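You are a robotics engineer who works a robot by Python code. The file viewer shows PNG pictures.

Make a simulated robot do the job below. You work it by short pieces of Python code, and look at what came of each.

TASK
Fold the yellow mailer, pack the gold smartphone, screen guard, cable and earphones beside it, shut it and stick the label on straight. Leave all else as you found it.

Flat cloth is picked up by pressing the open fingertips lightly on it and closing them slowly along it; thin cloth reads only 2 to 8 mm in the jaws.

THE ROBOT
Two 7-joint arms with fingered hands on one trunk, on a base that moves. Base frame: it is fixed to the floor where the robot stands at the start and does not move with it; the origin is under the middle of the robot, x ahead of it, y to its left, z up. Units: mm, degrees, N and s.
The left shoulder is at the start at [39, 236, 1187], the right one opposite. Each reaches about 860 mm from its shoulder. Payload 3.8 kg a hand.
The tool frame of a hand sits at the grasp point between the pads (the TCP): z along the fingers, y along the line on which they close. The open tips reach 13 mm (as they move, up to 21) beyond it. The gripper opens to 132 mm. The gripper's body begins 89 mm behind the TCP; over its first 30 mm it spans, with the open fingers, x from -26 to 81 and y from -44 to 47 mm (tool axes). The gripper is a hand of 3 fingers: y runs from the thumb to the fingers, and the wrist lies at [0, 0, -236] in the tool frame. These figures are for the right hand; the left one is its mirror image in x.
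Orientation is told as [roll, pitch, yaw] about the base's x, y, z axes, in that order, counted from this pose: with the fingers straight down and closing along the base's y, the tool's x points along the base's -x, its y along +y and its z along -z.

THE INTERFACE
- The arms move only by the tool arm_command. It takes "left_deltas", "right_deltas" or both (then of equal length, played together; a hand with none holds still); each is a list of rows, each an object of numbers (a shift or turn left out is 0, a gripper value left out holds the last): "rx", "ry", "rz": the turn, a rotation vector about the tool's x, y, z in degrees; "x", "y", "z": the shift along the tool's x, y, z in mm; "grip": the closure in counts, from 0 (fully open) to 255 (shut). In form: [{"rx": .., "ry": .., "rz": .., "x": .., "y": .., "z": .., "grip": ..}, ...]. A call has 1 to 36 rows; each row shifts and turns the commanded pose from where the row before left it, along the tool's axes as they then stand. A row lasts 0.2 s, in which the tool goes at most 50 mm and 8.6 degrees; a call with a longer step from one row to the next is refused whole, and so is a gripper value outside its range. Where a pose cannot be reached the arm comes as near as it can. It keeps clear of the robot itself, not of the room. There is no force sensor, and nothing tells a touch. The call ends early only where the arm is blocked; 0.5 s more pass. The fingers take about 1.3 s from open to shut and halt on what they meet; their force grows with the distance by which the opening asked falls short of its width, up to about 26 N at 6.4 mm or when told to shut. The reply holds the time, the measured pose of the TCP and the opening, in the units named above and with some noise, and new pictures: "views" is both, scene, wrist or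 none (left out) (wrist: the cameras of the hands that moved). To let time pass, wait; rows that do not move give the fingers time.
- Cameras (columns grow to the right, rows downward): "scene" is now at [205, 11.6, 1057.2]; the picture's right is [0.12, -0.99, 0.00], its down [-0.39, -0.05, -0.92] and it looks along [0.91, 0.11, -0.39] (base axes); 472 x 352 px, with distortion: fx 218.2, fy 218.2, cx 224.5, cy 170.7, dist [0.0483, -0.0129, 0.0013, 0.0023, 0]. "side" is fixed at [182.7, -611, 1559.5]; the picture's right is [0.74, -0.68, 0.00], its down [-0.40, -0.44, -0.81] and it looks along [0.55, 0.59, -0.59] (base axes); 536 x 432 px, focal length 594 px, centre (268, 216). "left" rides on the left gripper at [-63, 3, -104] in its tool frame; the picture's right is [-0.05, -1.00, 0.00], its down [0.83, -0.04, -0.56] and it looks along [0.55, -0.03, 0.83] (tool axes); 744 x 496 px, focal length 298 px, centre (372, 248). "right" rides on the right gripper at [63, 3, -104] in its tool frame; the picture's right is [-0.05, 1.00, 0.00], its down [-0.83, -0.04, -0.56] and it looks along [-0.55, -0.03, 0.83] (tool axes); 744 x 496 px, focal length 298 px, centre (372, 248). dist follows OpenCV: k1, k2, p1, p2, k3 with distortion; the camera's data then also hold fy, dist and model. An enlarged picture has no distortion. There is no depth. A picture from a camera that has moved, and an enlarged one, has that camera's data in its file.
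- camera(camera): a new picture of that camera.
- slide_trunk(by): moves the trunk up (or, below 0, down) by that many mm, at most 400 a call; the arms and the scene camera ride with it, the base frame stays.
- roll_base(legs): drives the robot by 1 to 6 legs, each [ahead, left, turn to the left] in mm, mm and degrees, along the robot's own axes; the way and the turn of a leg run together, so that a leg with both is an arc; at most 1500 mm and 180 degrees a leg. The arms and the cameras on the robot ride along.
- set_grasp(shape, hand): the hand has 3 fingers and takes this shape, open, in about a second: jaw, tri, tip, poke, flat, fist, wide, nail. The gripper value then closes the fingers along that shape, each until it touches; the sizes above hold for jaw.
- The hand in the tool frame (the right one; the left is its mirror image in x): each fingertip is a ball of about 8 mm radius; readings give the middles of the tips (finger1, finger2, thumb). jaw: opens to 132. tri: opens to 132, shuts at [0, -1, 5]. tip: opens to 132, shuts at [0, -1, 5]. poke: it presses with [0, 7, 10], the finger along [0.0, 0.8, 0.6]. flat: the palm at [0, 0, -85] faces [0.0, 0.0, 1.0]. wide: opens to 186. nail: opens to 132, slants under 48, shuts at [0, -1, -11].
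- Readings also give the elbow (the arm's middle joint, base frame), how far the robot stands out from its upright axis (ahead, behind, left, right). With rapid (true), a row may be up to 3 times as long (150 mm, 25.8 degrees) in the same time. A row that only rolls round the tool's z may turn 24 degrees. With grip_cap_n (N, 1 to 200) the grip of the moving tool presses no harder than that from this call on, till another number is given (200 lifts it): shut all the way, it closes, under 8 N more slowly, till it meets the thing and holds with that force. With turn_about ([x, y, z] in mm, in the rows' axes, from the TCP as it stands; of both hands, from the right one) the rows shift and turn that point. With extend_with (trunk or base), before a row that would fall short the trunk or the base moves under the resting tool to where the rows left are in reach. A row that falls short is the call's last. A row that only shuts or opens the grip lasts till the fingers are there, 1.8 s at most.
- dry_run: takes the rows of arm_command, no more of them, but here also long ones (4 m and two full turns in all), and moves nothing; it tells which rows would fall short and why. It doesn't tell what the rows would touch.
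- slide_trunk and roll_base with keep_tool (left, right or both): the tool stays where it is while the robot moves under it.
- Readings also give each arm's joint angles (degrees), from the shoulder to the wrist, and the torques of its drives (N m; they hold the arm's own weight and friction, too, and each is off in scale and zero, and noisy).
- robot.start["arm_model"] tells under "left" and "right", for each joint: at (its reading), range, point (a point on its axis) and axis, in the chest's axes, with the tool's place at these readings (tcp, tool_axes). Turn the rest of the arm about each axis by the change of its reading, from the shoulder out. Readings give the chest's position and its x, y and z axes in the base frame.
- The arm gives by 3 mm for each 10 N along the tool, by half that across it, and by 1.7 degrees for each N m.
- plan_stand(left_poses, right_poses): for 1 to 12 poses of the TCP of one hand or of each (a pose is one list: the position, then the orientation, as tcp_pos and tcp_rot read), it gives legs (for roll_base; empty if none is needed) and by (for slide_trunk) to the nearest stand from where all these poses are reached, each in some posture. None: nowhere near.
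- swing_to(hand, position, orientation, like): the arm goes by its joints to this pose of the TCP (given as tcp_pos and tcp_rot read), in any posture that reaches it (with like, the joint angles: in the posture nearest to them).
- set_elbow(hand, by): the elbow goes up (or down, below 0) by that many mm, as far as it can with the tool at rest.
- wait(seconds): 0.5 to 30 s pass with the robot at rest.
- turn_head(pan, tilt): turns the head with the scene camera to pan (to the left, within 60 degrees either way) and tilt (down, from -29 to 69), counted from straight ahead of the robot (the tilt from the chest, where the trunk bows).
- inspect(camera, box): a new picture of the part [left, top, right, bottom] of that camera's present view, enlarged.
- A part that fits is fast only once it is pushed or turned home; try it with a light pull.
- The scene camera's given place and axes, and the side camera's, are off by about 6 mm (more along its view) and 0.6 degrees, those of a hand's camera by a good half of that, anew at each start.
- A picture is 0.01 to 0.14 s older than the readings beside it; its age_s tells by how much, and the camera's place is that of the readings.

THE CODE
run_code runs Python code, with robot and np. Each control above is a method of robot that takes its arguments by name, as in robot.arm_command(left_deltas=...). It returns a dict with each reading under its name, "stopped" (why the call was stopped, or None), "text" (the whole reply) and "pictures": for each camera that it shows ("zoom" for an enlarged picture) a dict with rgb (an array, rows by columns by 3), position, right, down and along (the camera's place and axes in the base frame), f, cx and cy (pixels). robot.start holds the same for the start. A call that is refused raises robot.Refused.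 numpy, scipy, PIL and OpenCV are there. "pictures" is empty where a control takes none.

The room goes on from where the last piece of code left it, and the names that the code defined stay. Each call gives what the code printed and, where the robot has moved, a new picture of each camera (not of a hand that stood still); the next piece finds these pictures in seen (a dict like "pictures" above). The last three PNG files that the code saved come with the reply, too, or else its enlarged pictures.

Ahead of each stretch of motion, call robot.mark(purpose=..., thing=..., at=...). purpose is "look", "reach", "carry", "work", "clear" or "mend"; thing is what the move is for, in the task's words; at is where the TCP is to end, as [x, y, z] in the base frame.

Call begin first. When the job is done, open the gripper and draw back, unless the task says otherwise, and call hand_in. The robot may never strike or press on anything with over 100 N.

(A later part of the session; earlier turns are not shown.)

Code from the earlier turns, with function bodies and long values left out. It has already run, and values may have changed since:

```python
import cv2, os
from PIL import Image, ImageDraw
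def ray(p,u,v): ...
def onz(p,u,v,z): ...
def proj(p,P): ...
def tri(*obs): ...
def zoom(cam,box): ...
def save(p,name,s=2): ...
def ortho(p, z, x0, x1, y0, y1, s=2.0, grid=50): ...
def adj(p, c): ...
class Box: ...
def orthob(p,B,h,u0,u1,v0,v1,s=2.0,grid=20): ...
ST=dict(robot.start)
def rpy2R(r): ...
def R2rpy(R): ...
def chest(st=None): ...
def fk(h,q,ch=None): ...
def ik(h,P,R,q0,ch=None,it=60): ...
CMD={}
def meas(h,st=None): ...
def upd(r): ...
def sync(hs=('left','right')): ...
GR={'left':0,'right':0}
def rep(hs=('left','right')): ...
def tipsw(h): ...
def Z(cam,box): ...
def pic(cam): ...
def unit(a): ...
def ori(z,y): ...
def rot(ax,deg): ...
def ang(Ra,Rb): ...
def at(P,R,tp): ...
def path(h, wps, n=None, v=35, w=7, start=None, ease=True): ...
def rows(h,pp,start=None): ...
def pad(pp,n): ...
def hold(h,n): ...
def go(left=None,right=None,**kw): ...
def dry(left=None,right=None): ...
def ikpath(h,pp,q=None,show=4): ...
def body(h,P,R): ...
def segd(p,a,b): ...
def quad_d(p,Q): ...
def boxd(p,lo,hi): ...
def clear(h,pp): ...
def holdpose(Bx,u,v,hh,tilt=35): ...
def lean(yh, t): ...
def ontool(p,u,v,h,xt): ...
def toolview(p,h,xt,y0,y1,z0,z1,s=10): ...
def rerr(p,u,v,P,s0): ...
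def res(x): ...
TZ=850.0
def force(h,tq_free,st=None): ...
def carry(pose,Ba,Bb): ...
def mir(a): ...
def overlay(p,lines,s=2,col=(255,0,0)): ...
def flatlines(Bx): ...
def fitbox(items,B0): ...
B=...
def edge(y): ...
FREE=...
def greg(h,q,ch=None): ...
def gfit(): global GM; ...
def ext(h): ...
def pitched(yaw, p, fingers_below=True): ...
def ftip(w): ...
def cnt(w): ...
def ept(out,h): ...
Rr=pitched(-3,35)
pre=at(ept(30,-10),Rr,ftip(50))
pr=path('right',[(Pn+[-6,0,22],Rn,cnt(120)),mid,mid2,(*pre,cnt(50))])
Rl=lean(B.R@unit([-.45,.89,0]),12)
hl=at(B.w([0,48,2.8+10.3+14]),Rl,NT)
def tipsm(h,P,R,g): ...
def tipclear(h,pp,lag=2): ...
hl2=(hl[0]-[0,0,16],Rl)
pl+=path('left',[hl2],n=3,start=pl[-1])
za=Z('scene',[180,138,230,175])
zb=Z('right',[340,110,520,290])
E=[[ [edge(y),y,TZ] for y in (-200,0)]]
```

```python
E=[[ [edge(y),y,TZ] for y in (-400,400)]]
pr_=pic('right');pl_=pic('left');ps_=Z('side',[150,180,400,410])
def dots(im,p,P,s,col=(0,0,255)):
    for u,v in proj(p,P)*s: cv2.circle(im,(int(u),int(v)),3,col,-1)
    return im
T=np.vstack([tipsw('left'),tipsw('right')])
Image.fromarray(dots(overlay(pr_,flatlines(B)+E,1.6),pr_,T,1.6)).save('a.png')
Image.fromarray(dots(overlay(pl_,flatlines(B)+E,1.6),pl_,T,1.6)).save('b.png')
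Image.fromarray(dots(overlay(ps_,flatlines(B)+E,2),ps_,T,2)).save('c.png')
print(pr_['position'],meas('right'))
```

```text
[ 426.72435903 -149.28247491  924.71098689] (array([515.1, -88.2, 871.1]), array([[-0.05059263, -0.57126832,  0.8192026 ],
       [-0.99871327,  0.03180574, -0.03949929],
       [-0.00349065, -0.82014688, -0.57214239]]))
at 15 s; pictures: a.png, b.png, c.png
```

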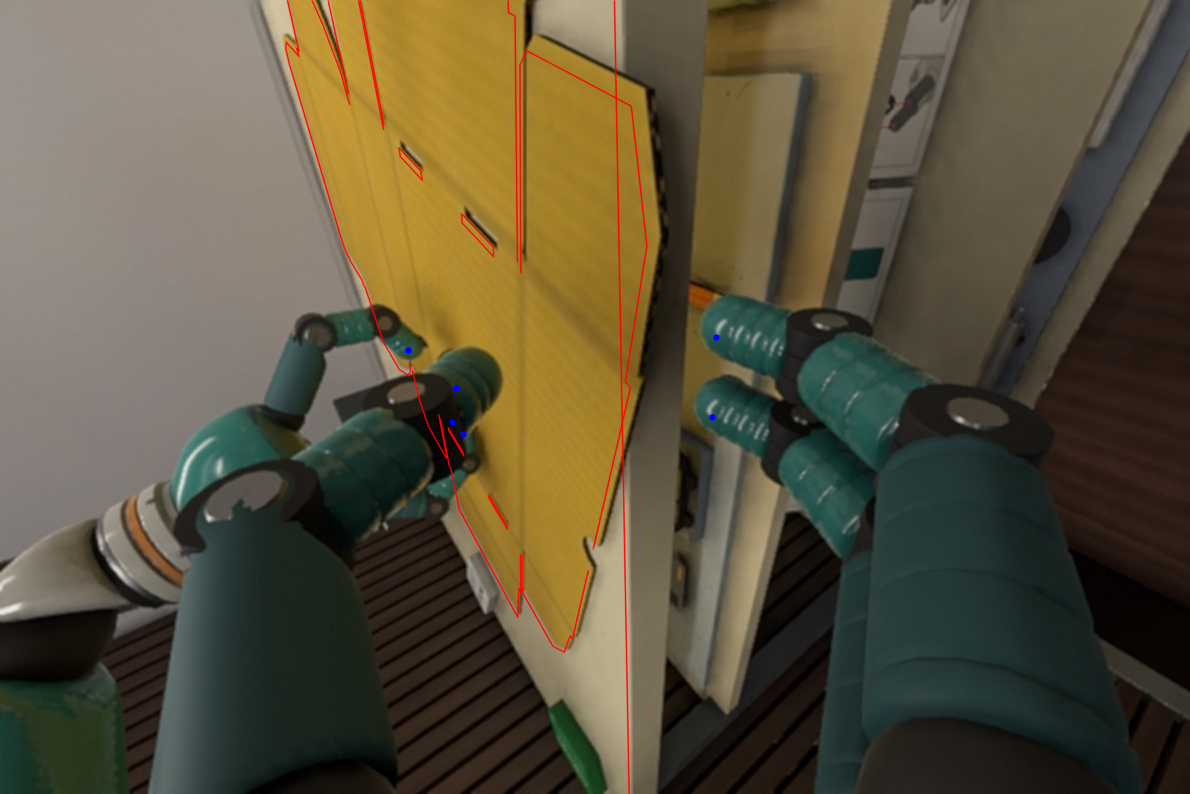

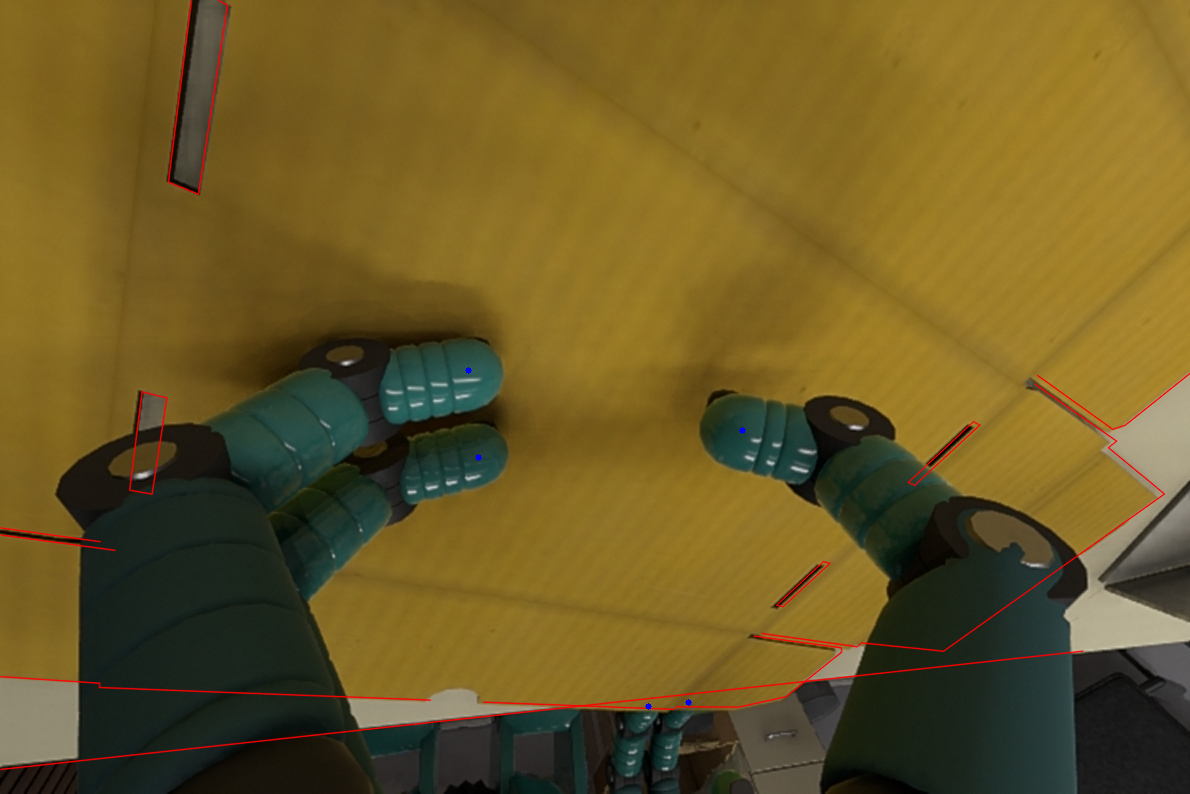

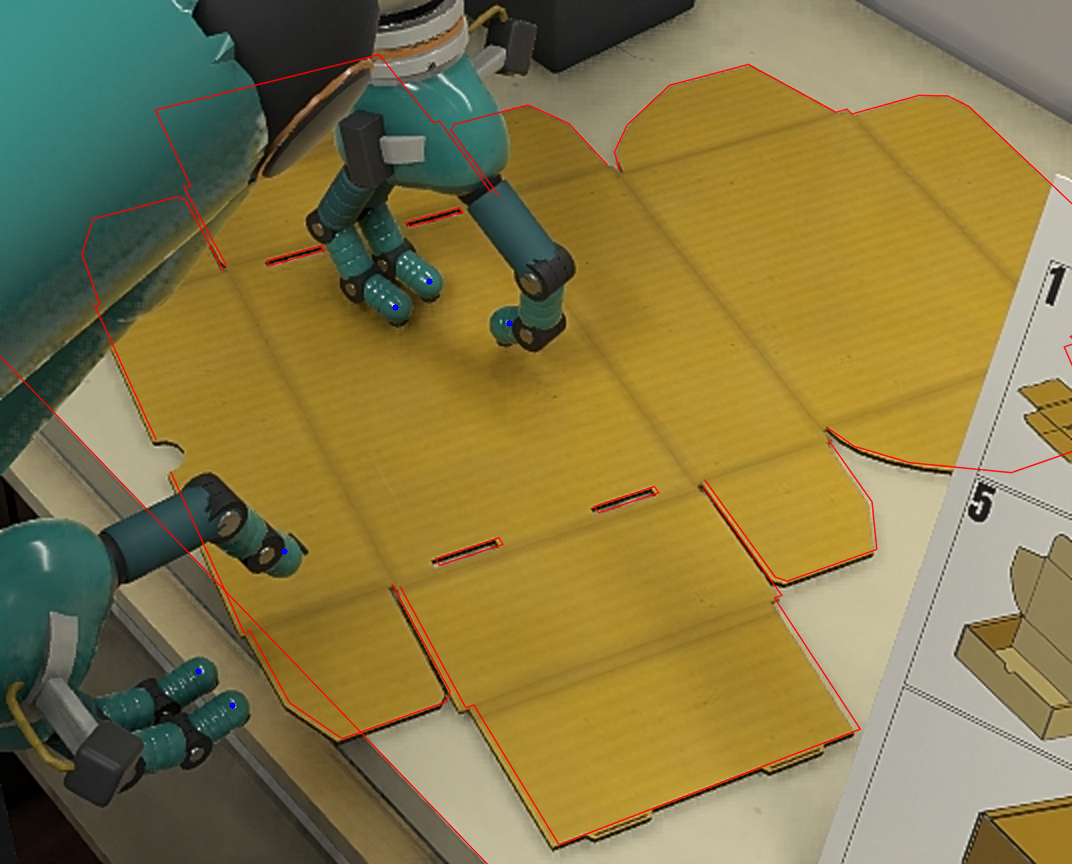

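```python
for i in range(4):
    r=robot.camera(camera='right');print([k for k in r if k!='pictures'][:6],r.get('t'),r.get('right_tcp_pos'),r.get('right_tcp_rot'),r['pictures']['right']['position'],r['pictures']['right']['along'])
print(CMD['right'][0]+CMD['right'][1]@np.array([63,3,-104]))
zc=Z('left',[380,425,470,480]);Image.fromarray(dots(overlay(zc,flatlines(B)+E,1.3),zc,T,1.3)).save('a.png')
zd=Z('scene',[240,170,360,260]);Image.fromarray(dots(overlay(zd,flatlines(B)+E,2),zd,T,2)).save('b.png')
```

```text
['stopped', 'text', 'taken'] None None None [ 425.  -148.3  925.9] [ 0.7239  0.5213 -0.452 ]
['stopped', 'text', 'taken'] None None None [ 425.  -148.3  925.9] [ 0.7239  0.5213 -0.452 ]
['stopped', 'text', 'taken'] None None None [ 425.  -148.3  925.9] [ 0.7239  0.5213 -0.452 ]
['stopped', 'text', 'taken'] None None None [ 425.  -148.3  925.9] [ 0.7239  0.5213 -0.452 ]
[ 423.99348777 -146.7103867   927.09439289]
at 15 s; pictures: a.png, b.png
```

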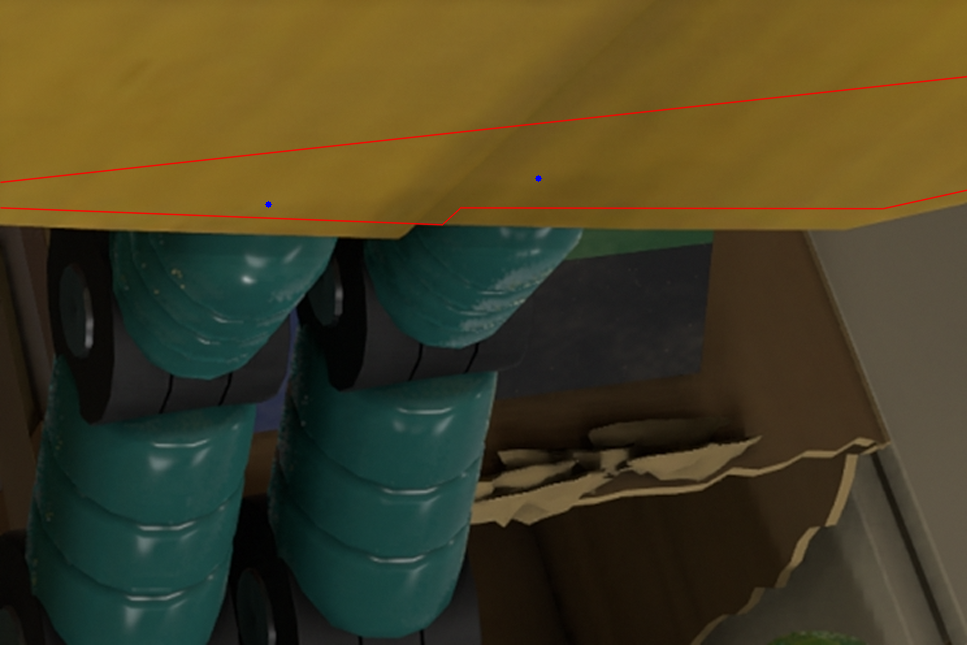

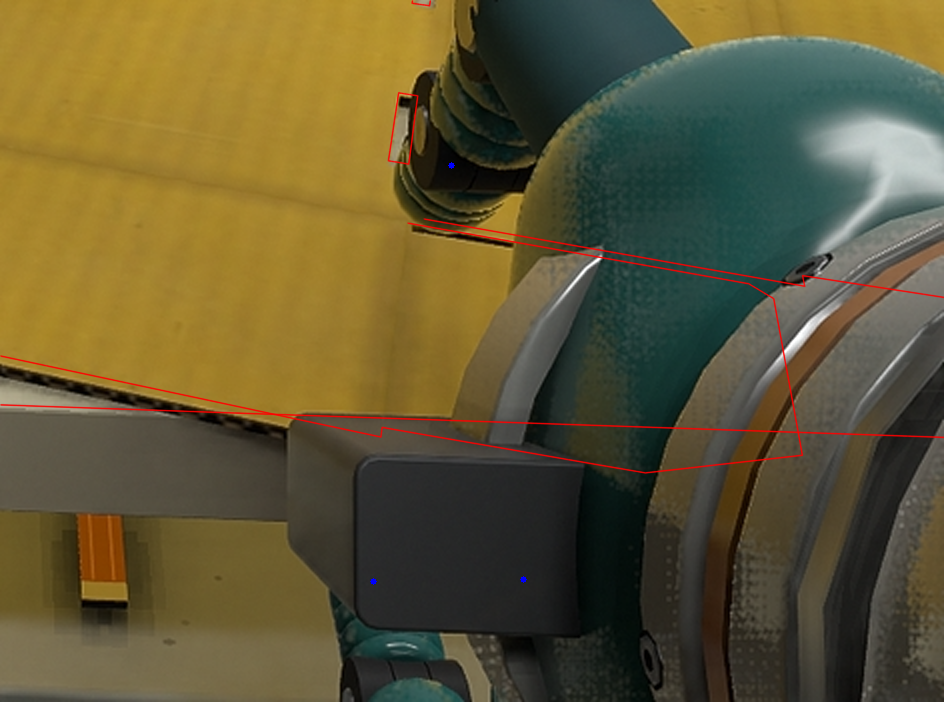

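```python
B.set(B.o[0]-1.5,B.o[1],B.yaw,TZ)
FREE['right'].append((ST['right_joint angles'],ST['right_joint torques']));FREE['left'].append((ST['left_joint angles'],ST['left_joint torques']));gfit()
FT=np.array([0,32.6,5.])
def wallpt(th,r,v,d=9.6):
    t=np.radians(th);return B.w([-71-r*np.cos(t)-d*np.sin(t),v,1.5+r*np.sin(t)-d*np.cos(t)])
w=[at(ept(20,-14),Rr,FT),at(ept(11,-13),Rr,FT),at(ept(10.5,-2),Rr,FT),at(ept(9,6),Rr,FT),at(ept(5.5,12),Rr,FT),at(ept(-2,17),Rr,FT)]
pr=path('right',w,v=7)
P,R=CMD['left'];pl=path('left',[(P-[0,0,3.5],R)],n=3)
print(len(pr),B.b(ept(-2,17)))
robot.mark(purpose='work',thing='yellow mailer front wall',at=list(w[-1][0]))
r=go(left=pl,right=pr)
print(B.b(tipsw('left')),ext('left'));print(B.b(tipsw('right')),ext('right'))
```

```text
left [-1.    2.02  0.6   1.22  0.79 -0.3   0.95  0.32  0.32 -0.11  0.    0.13] rms 0.25
right [ 1.76  1.46  0.46  0.78  0.77  0.03 -0.1   0.45 -0.33 -0.05 -0.    0.13] rms 0.2
10 [-126.62184586 -118.29363484   17.        ]
left tcp [711.9  -4.5 858.4] rpy [-11.6, -0.2, 8.0] err [ 1.7 -1.5  5.2] rot err [ 0.4 -0.1 -0.3] w 43.1
   tips [[-12.5, 29.8, -10.8], [12.6, 29.6, -11.1], [-0.4, -32.4, -12.1]] q [92.4, 17.6, -75.2, 38.1, -85.5, 73.3, -44.9] elbow [458.9, 205.4, 1131.9] tq [13.67, 4.22, 3.45, 0.34, 0.08, 0.49, 0.19]
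right tcp [545.7 -90.7 895.5] rpy [-54.8, -0.2, 87.3] err [-0.1 -0.7 -1.1] rot err [0.2 0.2 0.3] w 51.7
   tips [[12.3, 34.2, 5.7], [-12.2, 35.4, 4.9], [0.6, -34.3, 4.2]] q [120.8, 24.8, -131.8, 131.5, 30.2, -83.0, -22.2] elbow [446.5, -211.2, 1284.9] tq [15.15, 4.83, 3.9, -1.46, -0.87, -1.56, 0.19]
[[14.83177748 53.20248711 13.03089584]
 [-7.56082187 41.86005588 13.27736661]
 [31.08626019 -6.49671201 26.76906952]] [ 1.5 -0.4  7.4]
[[-123.60110859 -130.87727866   14.22523554]
 [-131.58885748 -107.67517541   13.79133164]
 [ -89.93860948 -109.36121818   71.10480389]] [-2.6 -0.9 -3.6]
at 17 s; pictures: scene, right, side
```

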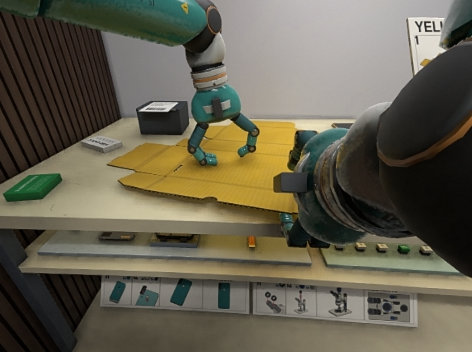

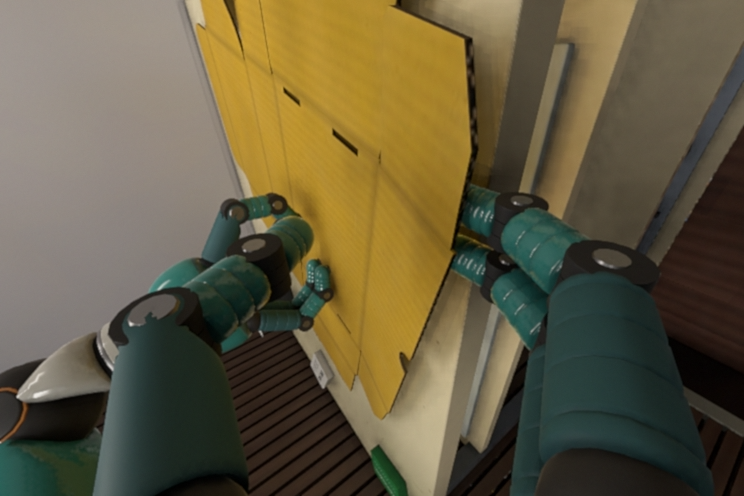

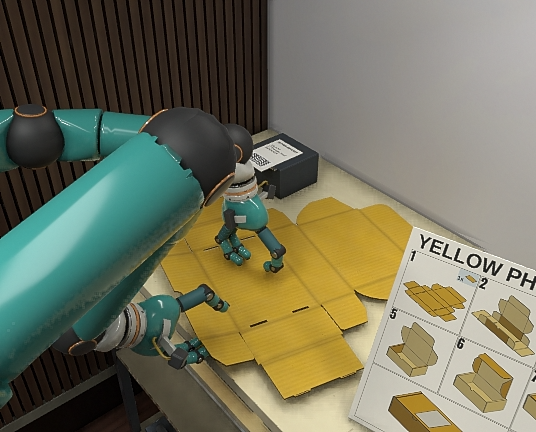

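```python
def views(lines,cams_=(('right',None,1.5),('side',[150,180,400,410],2),('scene',[100,110,340,260],2))):
    T=np.vstack([tipsw('left'),tipsw('right')]);out={}
    for (c,b,s),nm in zip(cams_,'abc'):
        p=Z(c,b) if b else pic(c);out[c]=p
        Image.fromarray(dots(overlay(p,lines,s),p,T,s)).save(nm+'.png')
    return out
V=views(flatlines(B)+E)
```

```text
at 17 s; pictures: a.png, b.png, c.png
```

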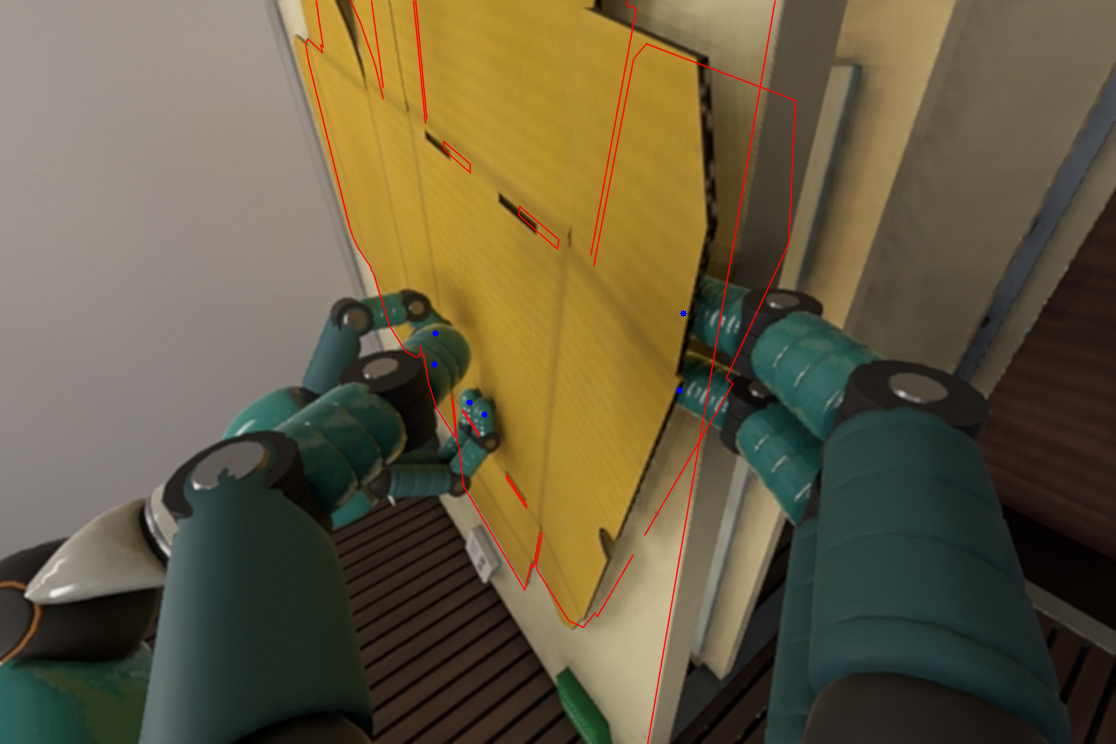

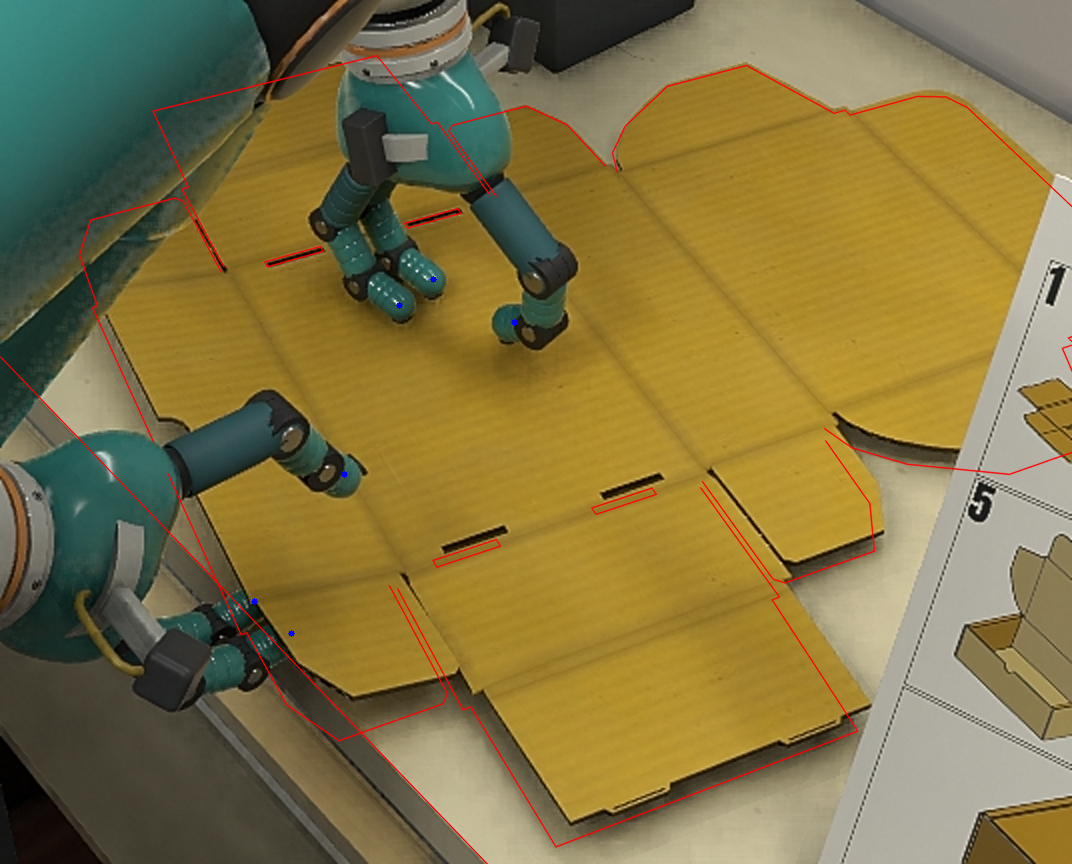

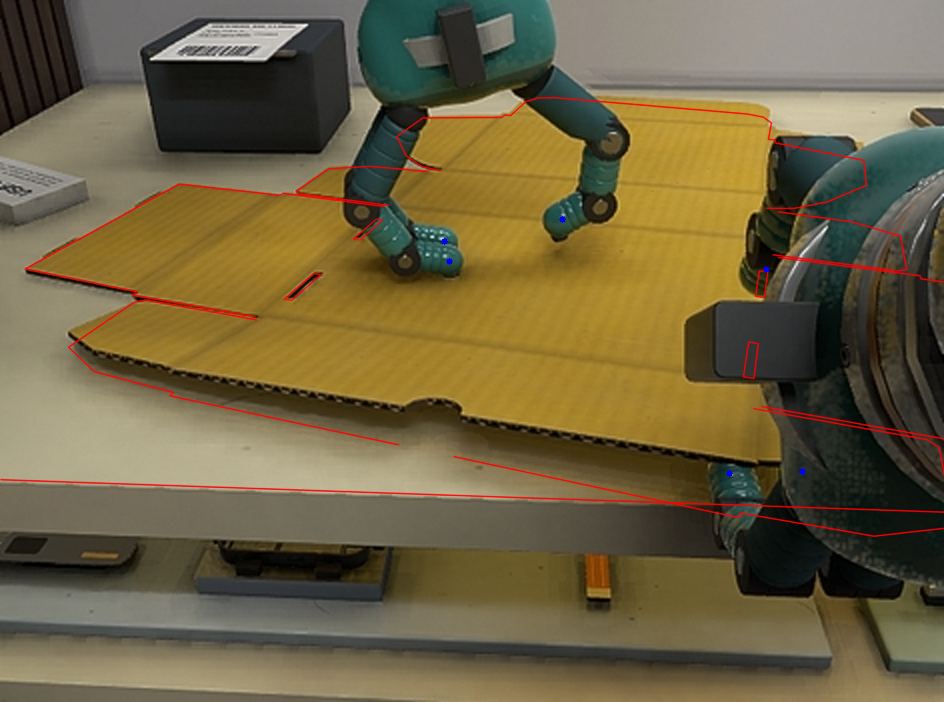

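```python
w=[]
for th,r_,v,p,yw,op in [(32,58,-100,38,-7,50),(48,56,-75,45,-12,48),(66,56,-58,56,-17,44),(85,56,-52,70,-18.6,38),(100,56,-52,78,-18.6,34),(115,56,-52,84,-18.6,34)]:
    R=pitched(yw,p);w.append((*at(wallpt(th,r_,v),R,ftip(op)),cnt(op)))
pr=path('right',w,v=12,w=5)
P,R=CMD['left'];pl=path('left',[(P-[0,0,2.5],R)],n=2)
ikpath('right',pr);clear('right',pr);dry(left=pl,right=pr)
def handgap(a,b): return round(min(np.linalg.norm(c1-c2)-r1-r2 for c1,r1 in body('left',*a[:2]) for c2,r2 in body('right',*b[:2])))
print(len(pr),[handgap(pl[-1],b) for b in pr])
```

```text
0 [ 116.   30. -124.  130.   32.  -86.  -31.] 0.0 0.0 elbow [ 454. -241. 1264.]
4 [ 110.   34. -108.  121.   46.  -85.  -46.] 0.0 0.0 elbow [ 456. -266. 1245.]
8 [108.  37. -97. 105.  68. -76. -66.] 0.0 0.0 elbow [ 454. -285. 1243.]
12 [104.  38. -90.  88.  87. -75. -89.] 0.0 0.0 elbow [ 455. -297. 1223.]
14 [101.  37. -88.  79.  92. -76. -98.] 0.0 0.0 elbow [ 457. -292. 1210.]
right clear {'card': 183, 'printer': 264, 'table': 96, 'wall': 465}
every row is in reach
left fingertips at the last pose, as now bent (base frame): [[718.0, 30.0, 855.0], [695.0, 26.0, 856.0], [715.0, -31.0, 869.0]]
right fingertips at the last pose, as now bent (base frame): [[607.0, -57.0, 905.0], [614.0, -34.0, 905.0], [675.0, -67.0, 913.0]]
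15 [181, 173, 162, 150, 137, 123, 107, 92, 80, 69, 58, 47, 37, 29, 22]
at 17 s; pictures: scene, side
```

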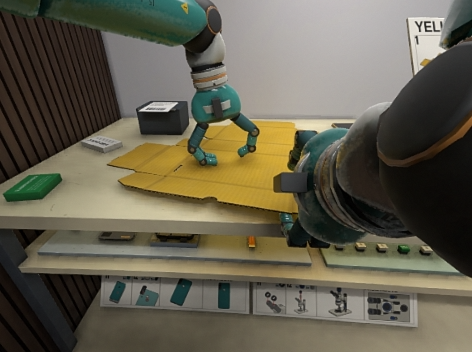

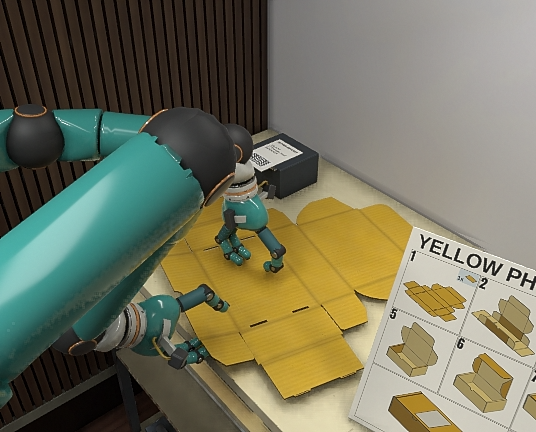

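```python
robot.mark(purpose='work',thing='yellow mailer front wall',at=list(pr[-1][0]))
r=go(left=pl,right=pr[:8]);rest=pr[8:]
print(B.b(tipsw('left')),ext('left'));print(B.b(tipsw('right')),ext('right'))
V=views(flatlines(B)+E)
```

```text
left tcp [712.7  -3.4 857.7] rpy [-11.5, -0.3, 7.9] err [ 2.5 -0.4  7. ] rot err [ 0.5 -0.2 -0.4] w 43.5
   tips [[-11.9, 31.4, -10.4], [12.5, 31.1, -9.7], [-0.4, -32.4, -12.1]] q [92.3, 17.4, -75.3, 37.9, -85.6, 73.2, -45.0] elbow [456.9, 208.1, 1134.0] tq [11.93, 4.65, 3.23, 0.78, 0.23, 0.61, 0.22]
right tcp [594.6 -46.8 919.5] rpy [-33.1, -0.4, 72.7] err [-1.  -0.6 -0.2] rot err [ 0.4 -0.  -0.2] w 45.0
   tips [[11.7, 32.9, 6.3], [-11.5, 32.9, 6.2], [0.4, -30.0, 4.2]] q [124.7, 30.4, -117.9, 108.8, 71.1, -61.6, -51.8] elbow [436.1, -228.5, 1315.0] tq [16.68, 6.51, 5.82, -4.63, -1.51, -0.55, 0.2]
[[14.09820326 55.56054325 11.69331787]
 [-7.55058426 44.30436027 10.93943202]
 [31.43495101 -5.26550111 26.01845331]] [ 2.2 -0.4  9.1]
[[-103.92061555  -69.92135433   46.17450327]
 [-104.48286945  -46.72925471   46.42023834]
 [ -52.62901915  -57.74839534   82.36153421]] [-4.9 -1.4 -3.1]
at 20 s; pictures: scene, right, side, a.png, b.png, c.png
```

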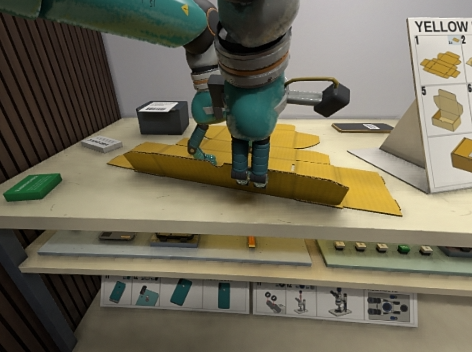

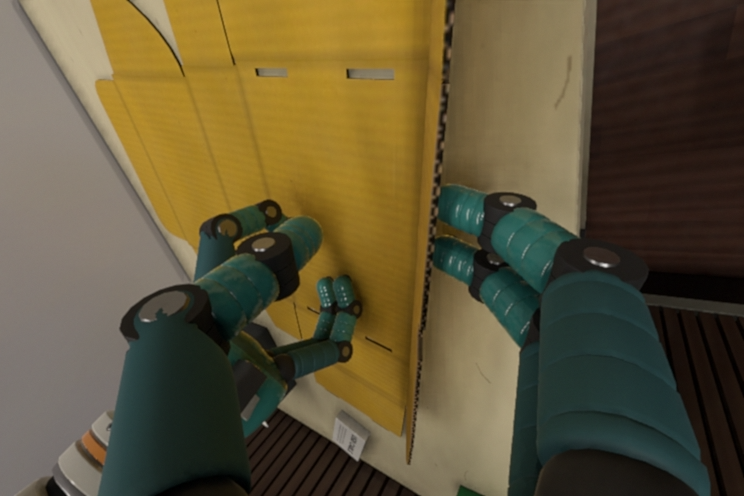

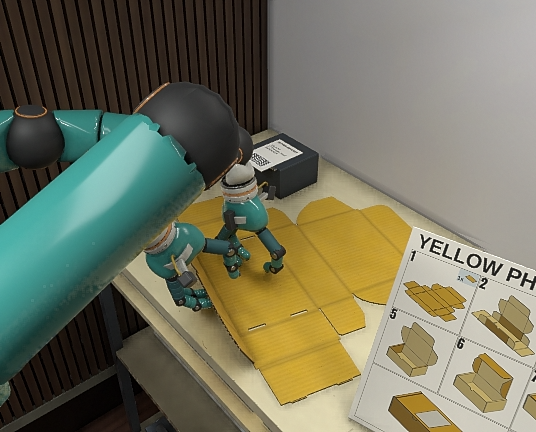

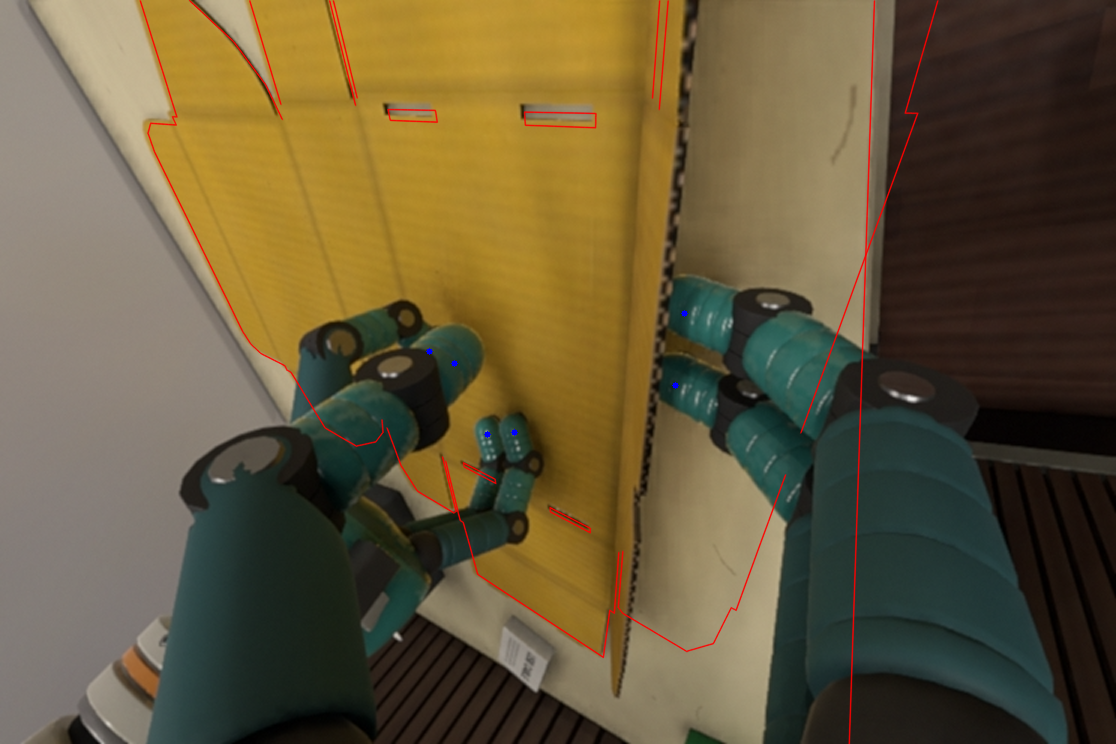

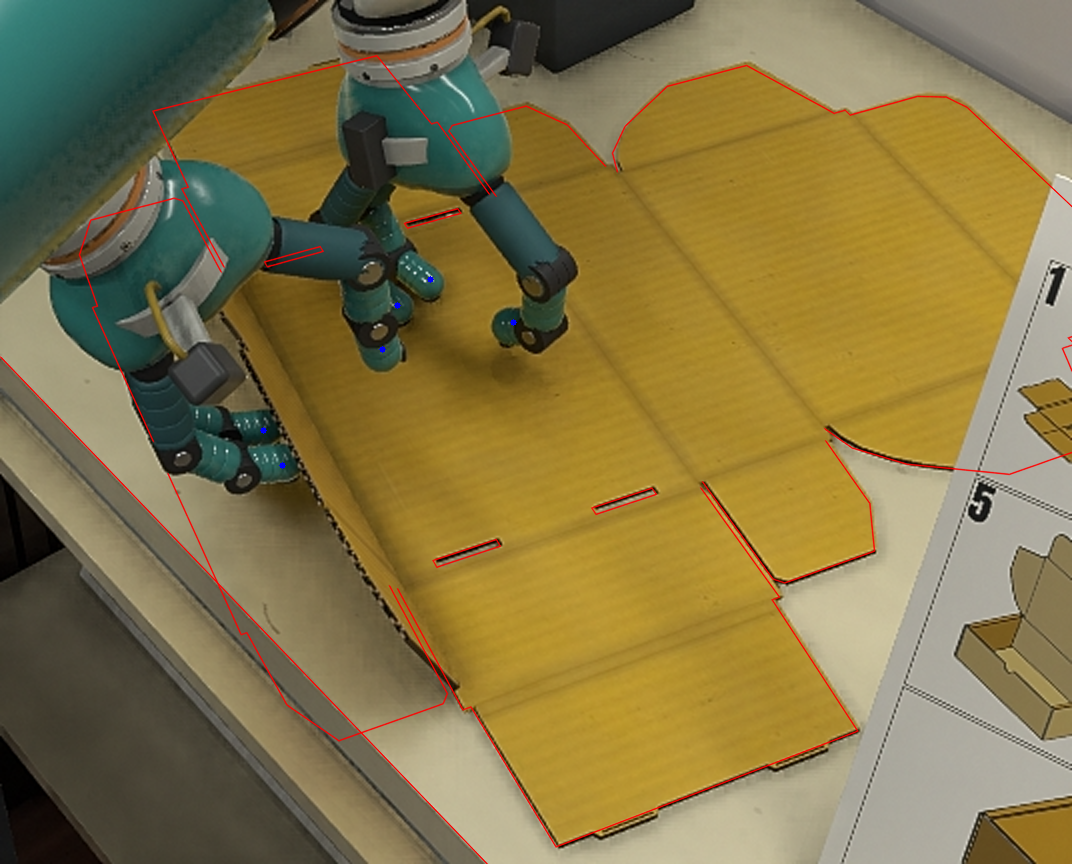

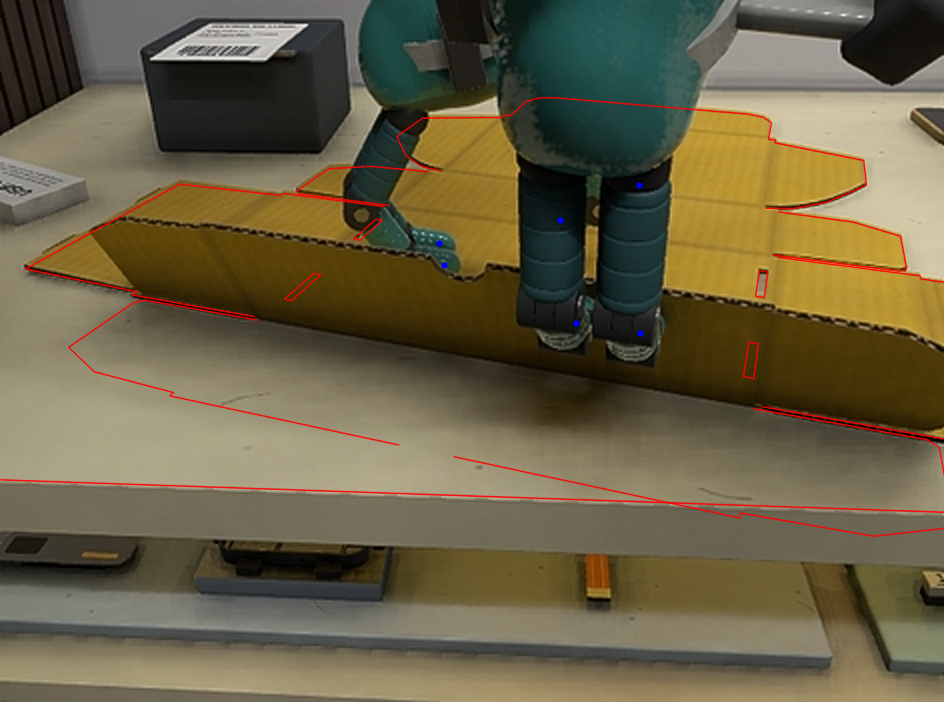

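```python
P,R=CMD['left'];pl=path('left',[(P-[0,0,2.5],R)],n=2)
r=go(left=pl,right=rest)
print(B.b(tipsw('left')),ext('left'));print(B.b(tipsw('right')),ext('right'))
# articulated model of the mailer
HH=1.4
def hinge(p,ax,deg):
    T=np.eye(4);R=rot(ax,deg);T[:3,:3]=R;T[:3,3]=np.array(p)-R@np.array(p);return T
A0=dict(F=0,K=0,L=0,T=0,EFL=0,EFR=0,EKL=0,EKR=0,SL=0,SR=0,S1L=0,S1R=0,S2L=0,S2R=0,WL=0,WR=0)
def frames(A):
    A={**A0,**A};T={'base':np.eye(4)}
    T['F']=hinge([-71,0,HH],[0,1,0],A['F']);T['K']=hinge([71,0,HH],[0,-1,0],A['K'])
    T['L']=T['K']@hinge([139.8,0,HH],[0,-1,0],A['L']);T['T']=T['L']@hinge([278.5,0,HH],[0,-1,0],A['T'])
    for s,n in((1,'L'),(-1,'R')):
        T['EF'+n]=T['F']@hinge([0,s*113,HH],[s,0,0],A['EF'+n]);T['EK'+n]=T['K']@hinge([0,s*113,HH],[s,0,0],A['EK'+n])
        T['S'+n]=hinge([0,s*116,HH],[s,0,0],A['S'+n]);T['S1'+n]=T['S'+n]@hinge([0,s*185.7,HH],[s,0,0],A['S1'+n]);T['S2'+n]=T['S1'+n]@hinge([0,s*192,HH],[s,0,0],A['S2'+n])
        T['W'+n]=T['L']@hinge([0,s*104.5,HH],[s,0,0],A['W'+n])
    return T
PAN={'base':[(-71,-116),(-71,116),(71,116),(71,-116)],'F':[(-71,113),(-140,113),(-140,11),(-130,0),(-140,-11),(-140,-113),(-71,-113)],'K':[(71,113),(139.8,113),(139.8,-113),(71,-113)],
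'L':[(139.8,104.5),(278.5,104.5),(278.5,-104.5),(139.8,-104.5)],'T':[(278.5,100),(322,100),(336,93),(341,80),(341,-80),(336,-93),(322,-100),(278.5,-100)]}
for s,n in((1,'L'),(-1,'R')):
    m=lambda a:[(u,s*v) for u,v in a]
    PAN['EK'+n]=m([(74.5,113),(74.5,176),(78,180),(122,180),(135,155),(137.5,113)]);PAN['EF'+n]=[(-u,v) for u,v in PAN['EK'+n]]
    PAN['S'+n]=m([(-72,116),(-72,185.7),(72,185.7),(72,116)]);PAN['S1'+n]=m([(-68.5,185.7),(-68.5,192),(68.5,192),(68.5,185.7)]);PAN['S2'+n]=m([(-68.5,192),(-65.5,259.3),(65.5,259.3),(68.5,192)])
    PAN['W'+n]=m([(141,104.5),(145,120),(153,133),(175,152),(201,165),(251,165),(272,104.5)])
def ppt(Bx,A,n,u,v,h=HH,T=None):
    T=T or frames(A);return Bx.w((T[n]@np.array([u,v,h,1]))[:3])
def model(Bx,A,h=HH):
    T=frames(A);return [[ppt(Bx,A,n,u,v,h,T) for u,v in pl+pl[:1]] for n,pl in PAN.items()]
AN=dict(F=112)
V=views(model(B,AN),(('right',None,1.5),('side',[150,180,400,410],2)))
```

```text
left tcp [712.7  -4.  854. ] rpy [-11.3, -0.3, 7.9] err [ 2.5 -1.   5.8] rot err [ 0.7 -0.2 -0.4] w 44.3
   tips [[-12.1, 30.9, -11.2], [11.0, 30.7, -11.2], [-0.4, -32.4, -12.1]] q [92.2, 17.2, -75.3, 37.5, -85.6, 73.1, -45.2] elbow [457.8, 203.0, 1132.3] tq [11.08, 3.49, 2.48, 0.65, 0.23, 0.74, 0.21]
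right tcp [640.8 -55.9 915. ] rpy [-5.5, -0.2, 71.5] err [-1.5  0.8  1.1] rot err [0.3 0.4 0.1] w 35.2
   tips [[12.1, 28.9, 5.7], [-12.2, 28.4, 6.1], [0.0, -25.7, 4.0]] q [113.0, 35.1, -106.7, 78.8, 107.3, -64.1, -100.5] elbow [455.3, -266.3, 1265.3] tq [15.77, 5.29, 4.83, -4.05, -0.86, 0.08, 0.14]
[[14.61829448 54.76740725  8.99143593]
 [-5.97550852 44.30133859  8.90967385]
 [31.65475235 -5.8911591  22.21593715]] [ 2.6 -0.1 11.3]
[[-61.5732901  -63.88218939  56.51411398]
 [-61.06011246 -39.58062142  56.24870334]
 [ -7.39897833 -51.75547328  63.4816603 ]] [-3.9  1.1  2.6]
at 21 s; pictures: scene, right, side, a.png, b.png
```

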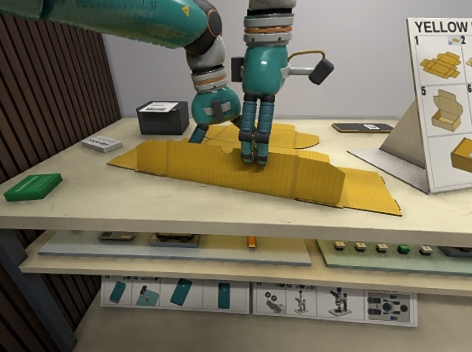

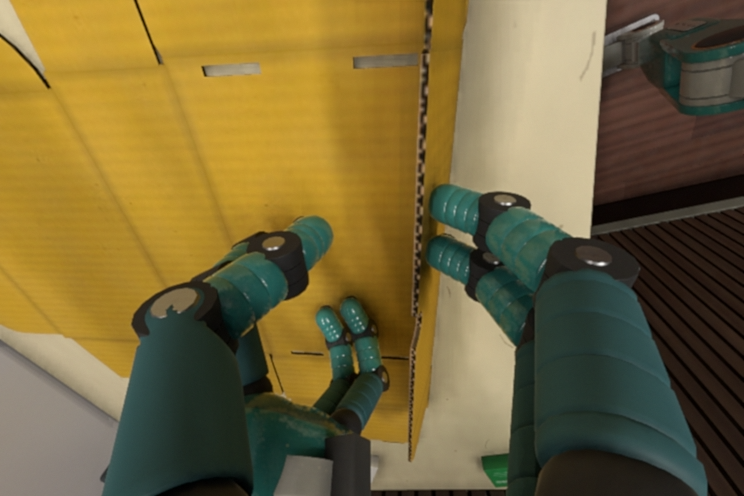

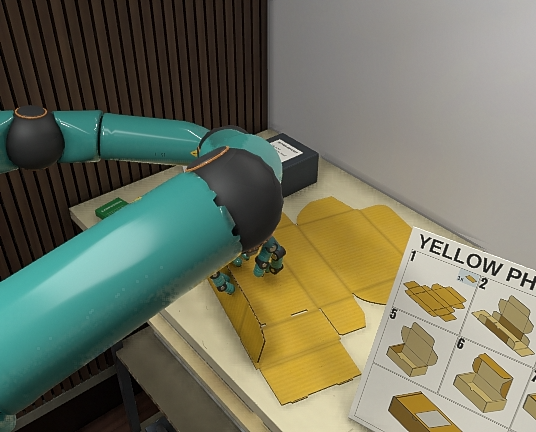

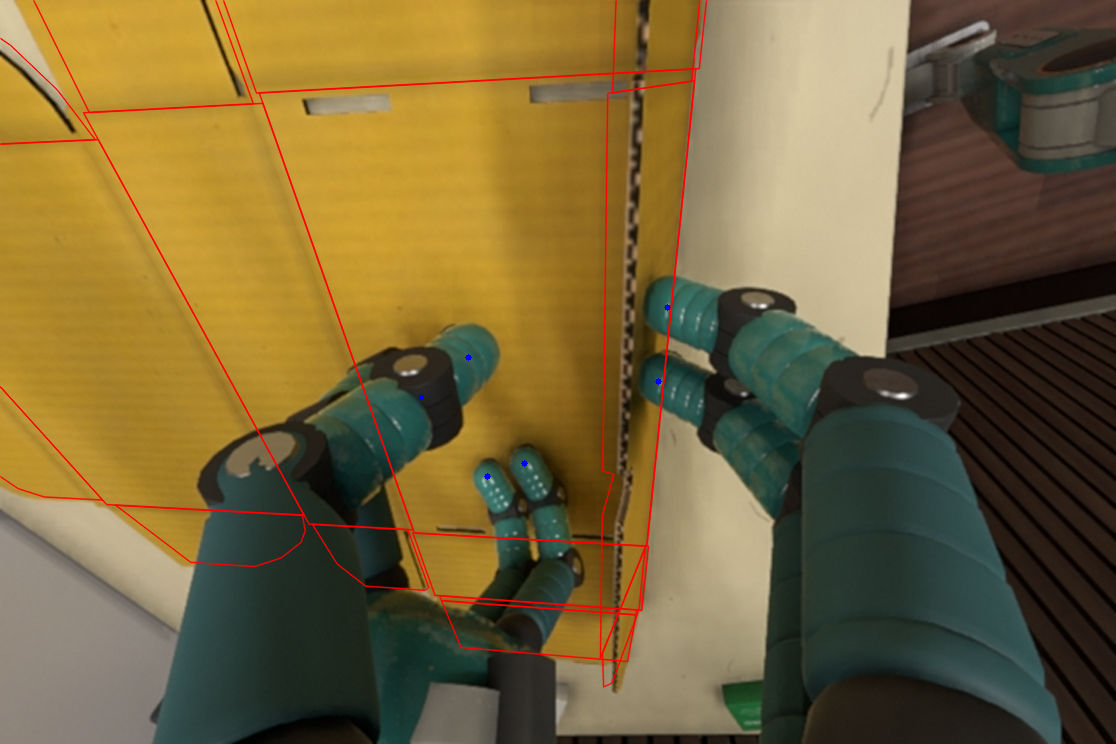

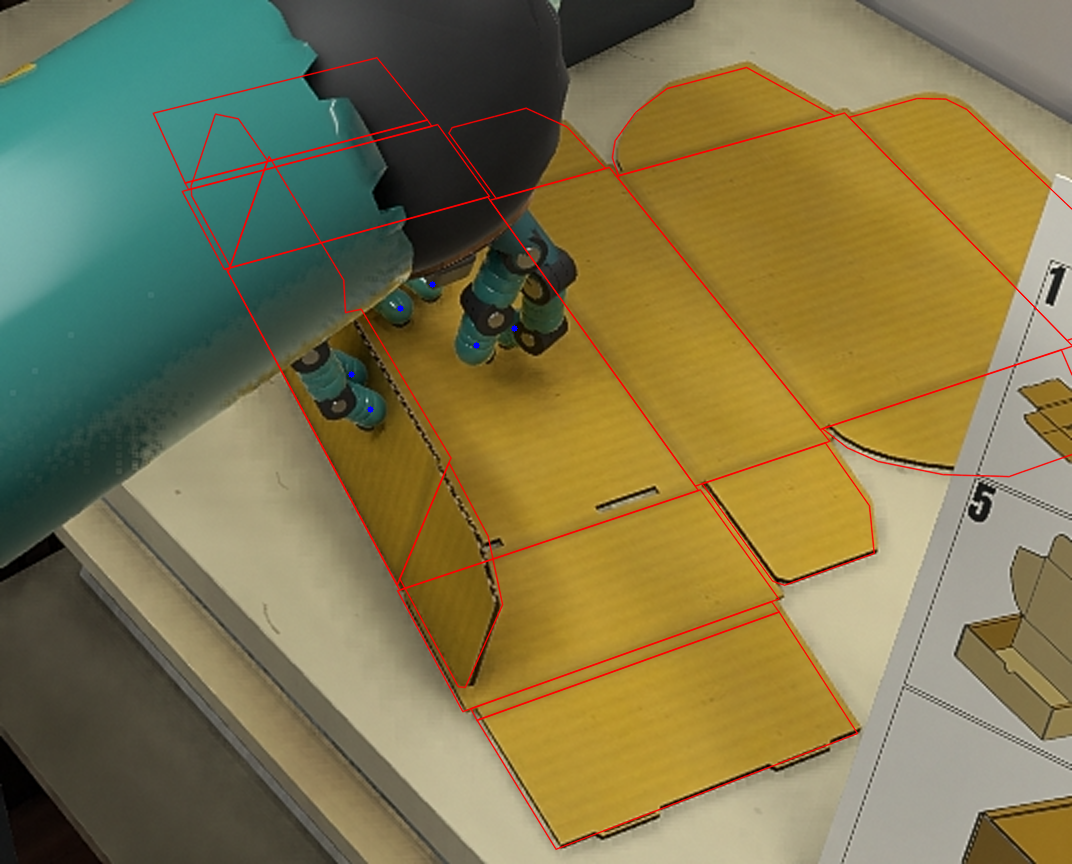

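```python
w1=(*at(wallpt(125,56,-52),pitched(-18.6,80),ftip(34)),cnt(34))
w2=(*at(wallpt(80,54,-45),pitched(-18.6,80),ftip(34)),cnt(34))
pr=path('right',[w1],n=3);pr+=pr[-1:];pr+=path('right',[w2],n=5,start=pr[-1])
print([handgap(CMD['left'],b) for b in pr])
r=go(right=pr)
print(B.b(tipsw('right')),ext('right'))
AN=dict(F=90)
V=views(model(B,AN),(('right',None,1.5),('side',[150,180,400,410],2)))
```

```text
[22, 21, 21, 21, 24, 28, 34, 40, 45]
right tcp [612.3 -39.5 913.9] rpy [-9.7, -0.3, 71.6] err [ 0.4 -0.4  1.6] rot err [0.4 0.2 0.2] w 32.8
   tips [[12.3, 26.0, 7.0], [-12.4, 26.1, 6.2], [0.0, -25.7, 4.0]] q [116.4, 34.4, -109.6, 88.5, 101.6, -60.0, -88.6] elbow [448.5, -259.3, 1281.8] tq [15.73, 4.55, 5.51, -3.41, -0.49, -0.06, 0.15]
[[-90.01705445 -57.61258339  52.55510412]
 [-90.31674703 -32.91767852  53.45613569]
 [-39.59470806 -45.238368    64.28735787]] [-2.   0.1  0.9]
at 25 s; pictures: scene, right, side, a.png, b.png
```

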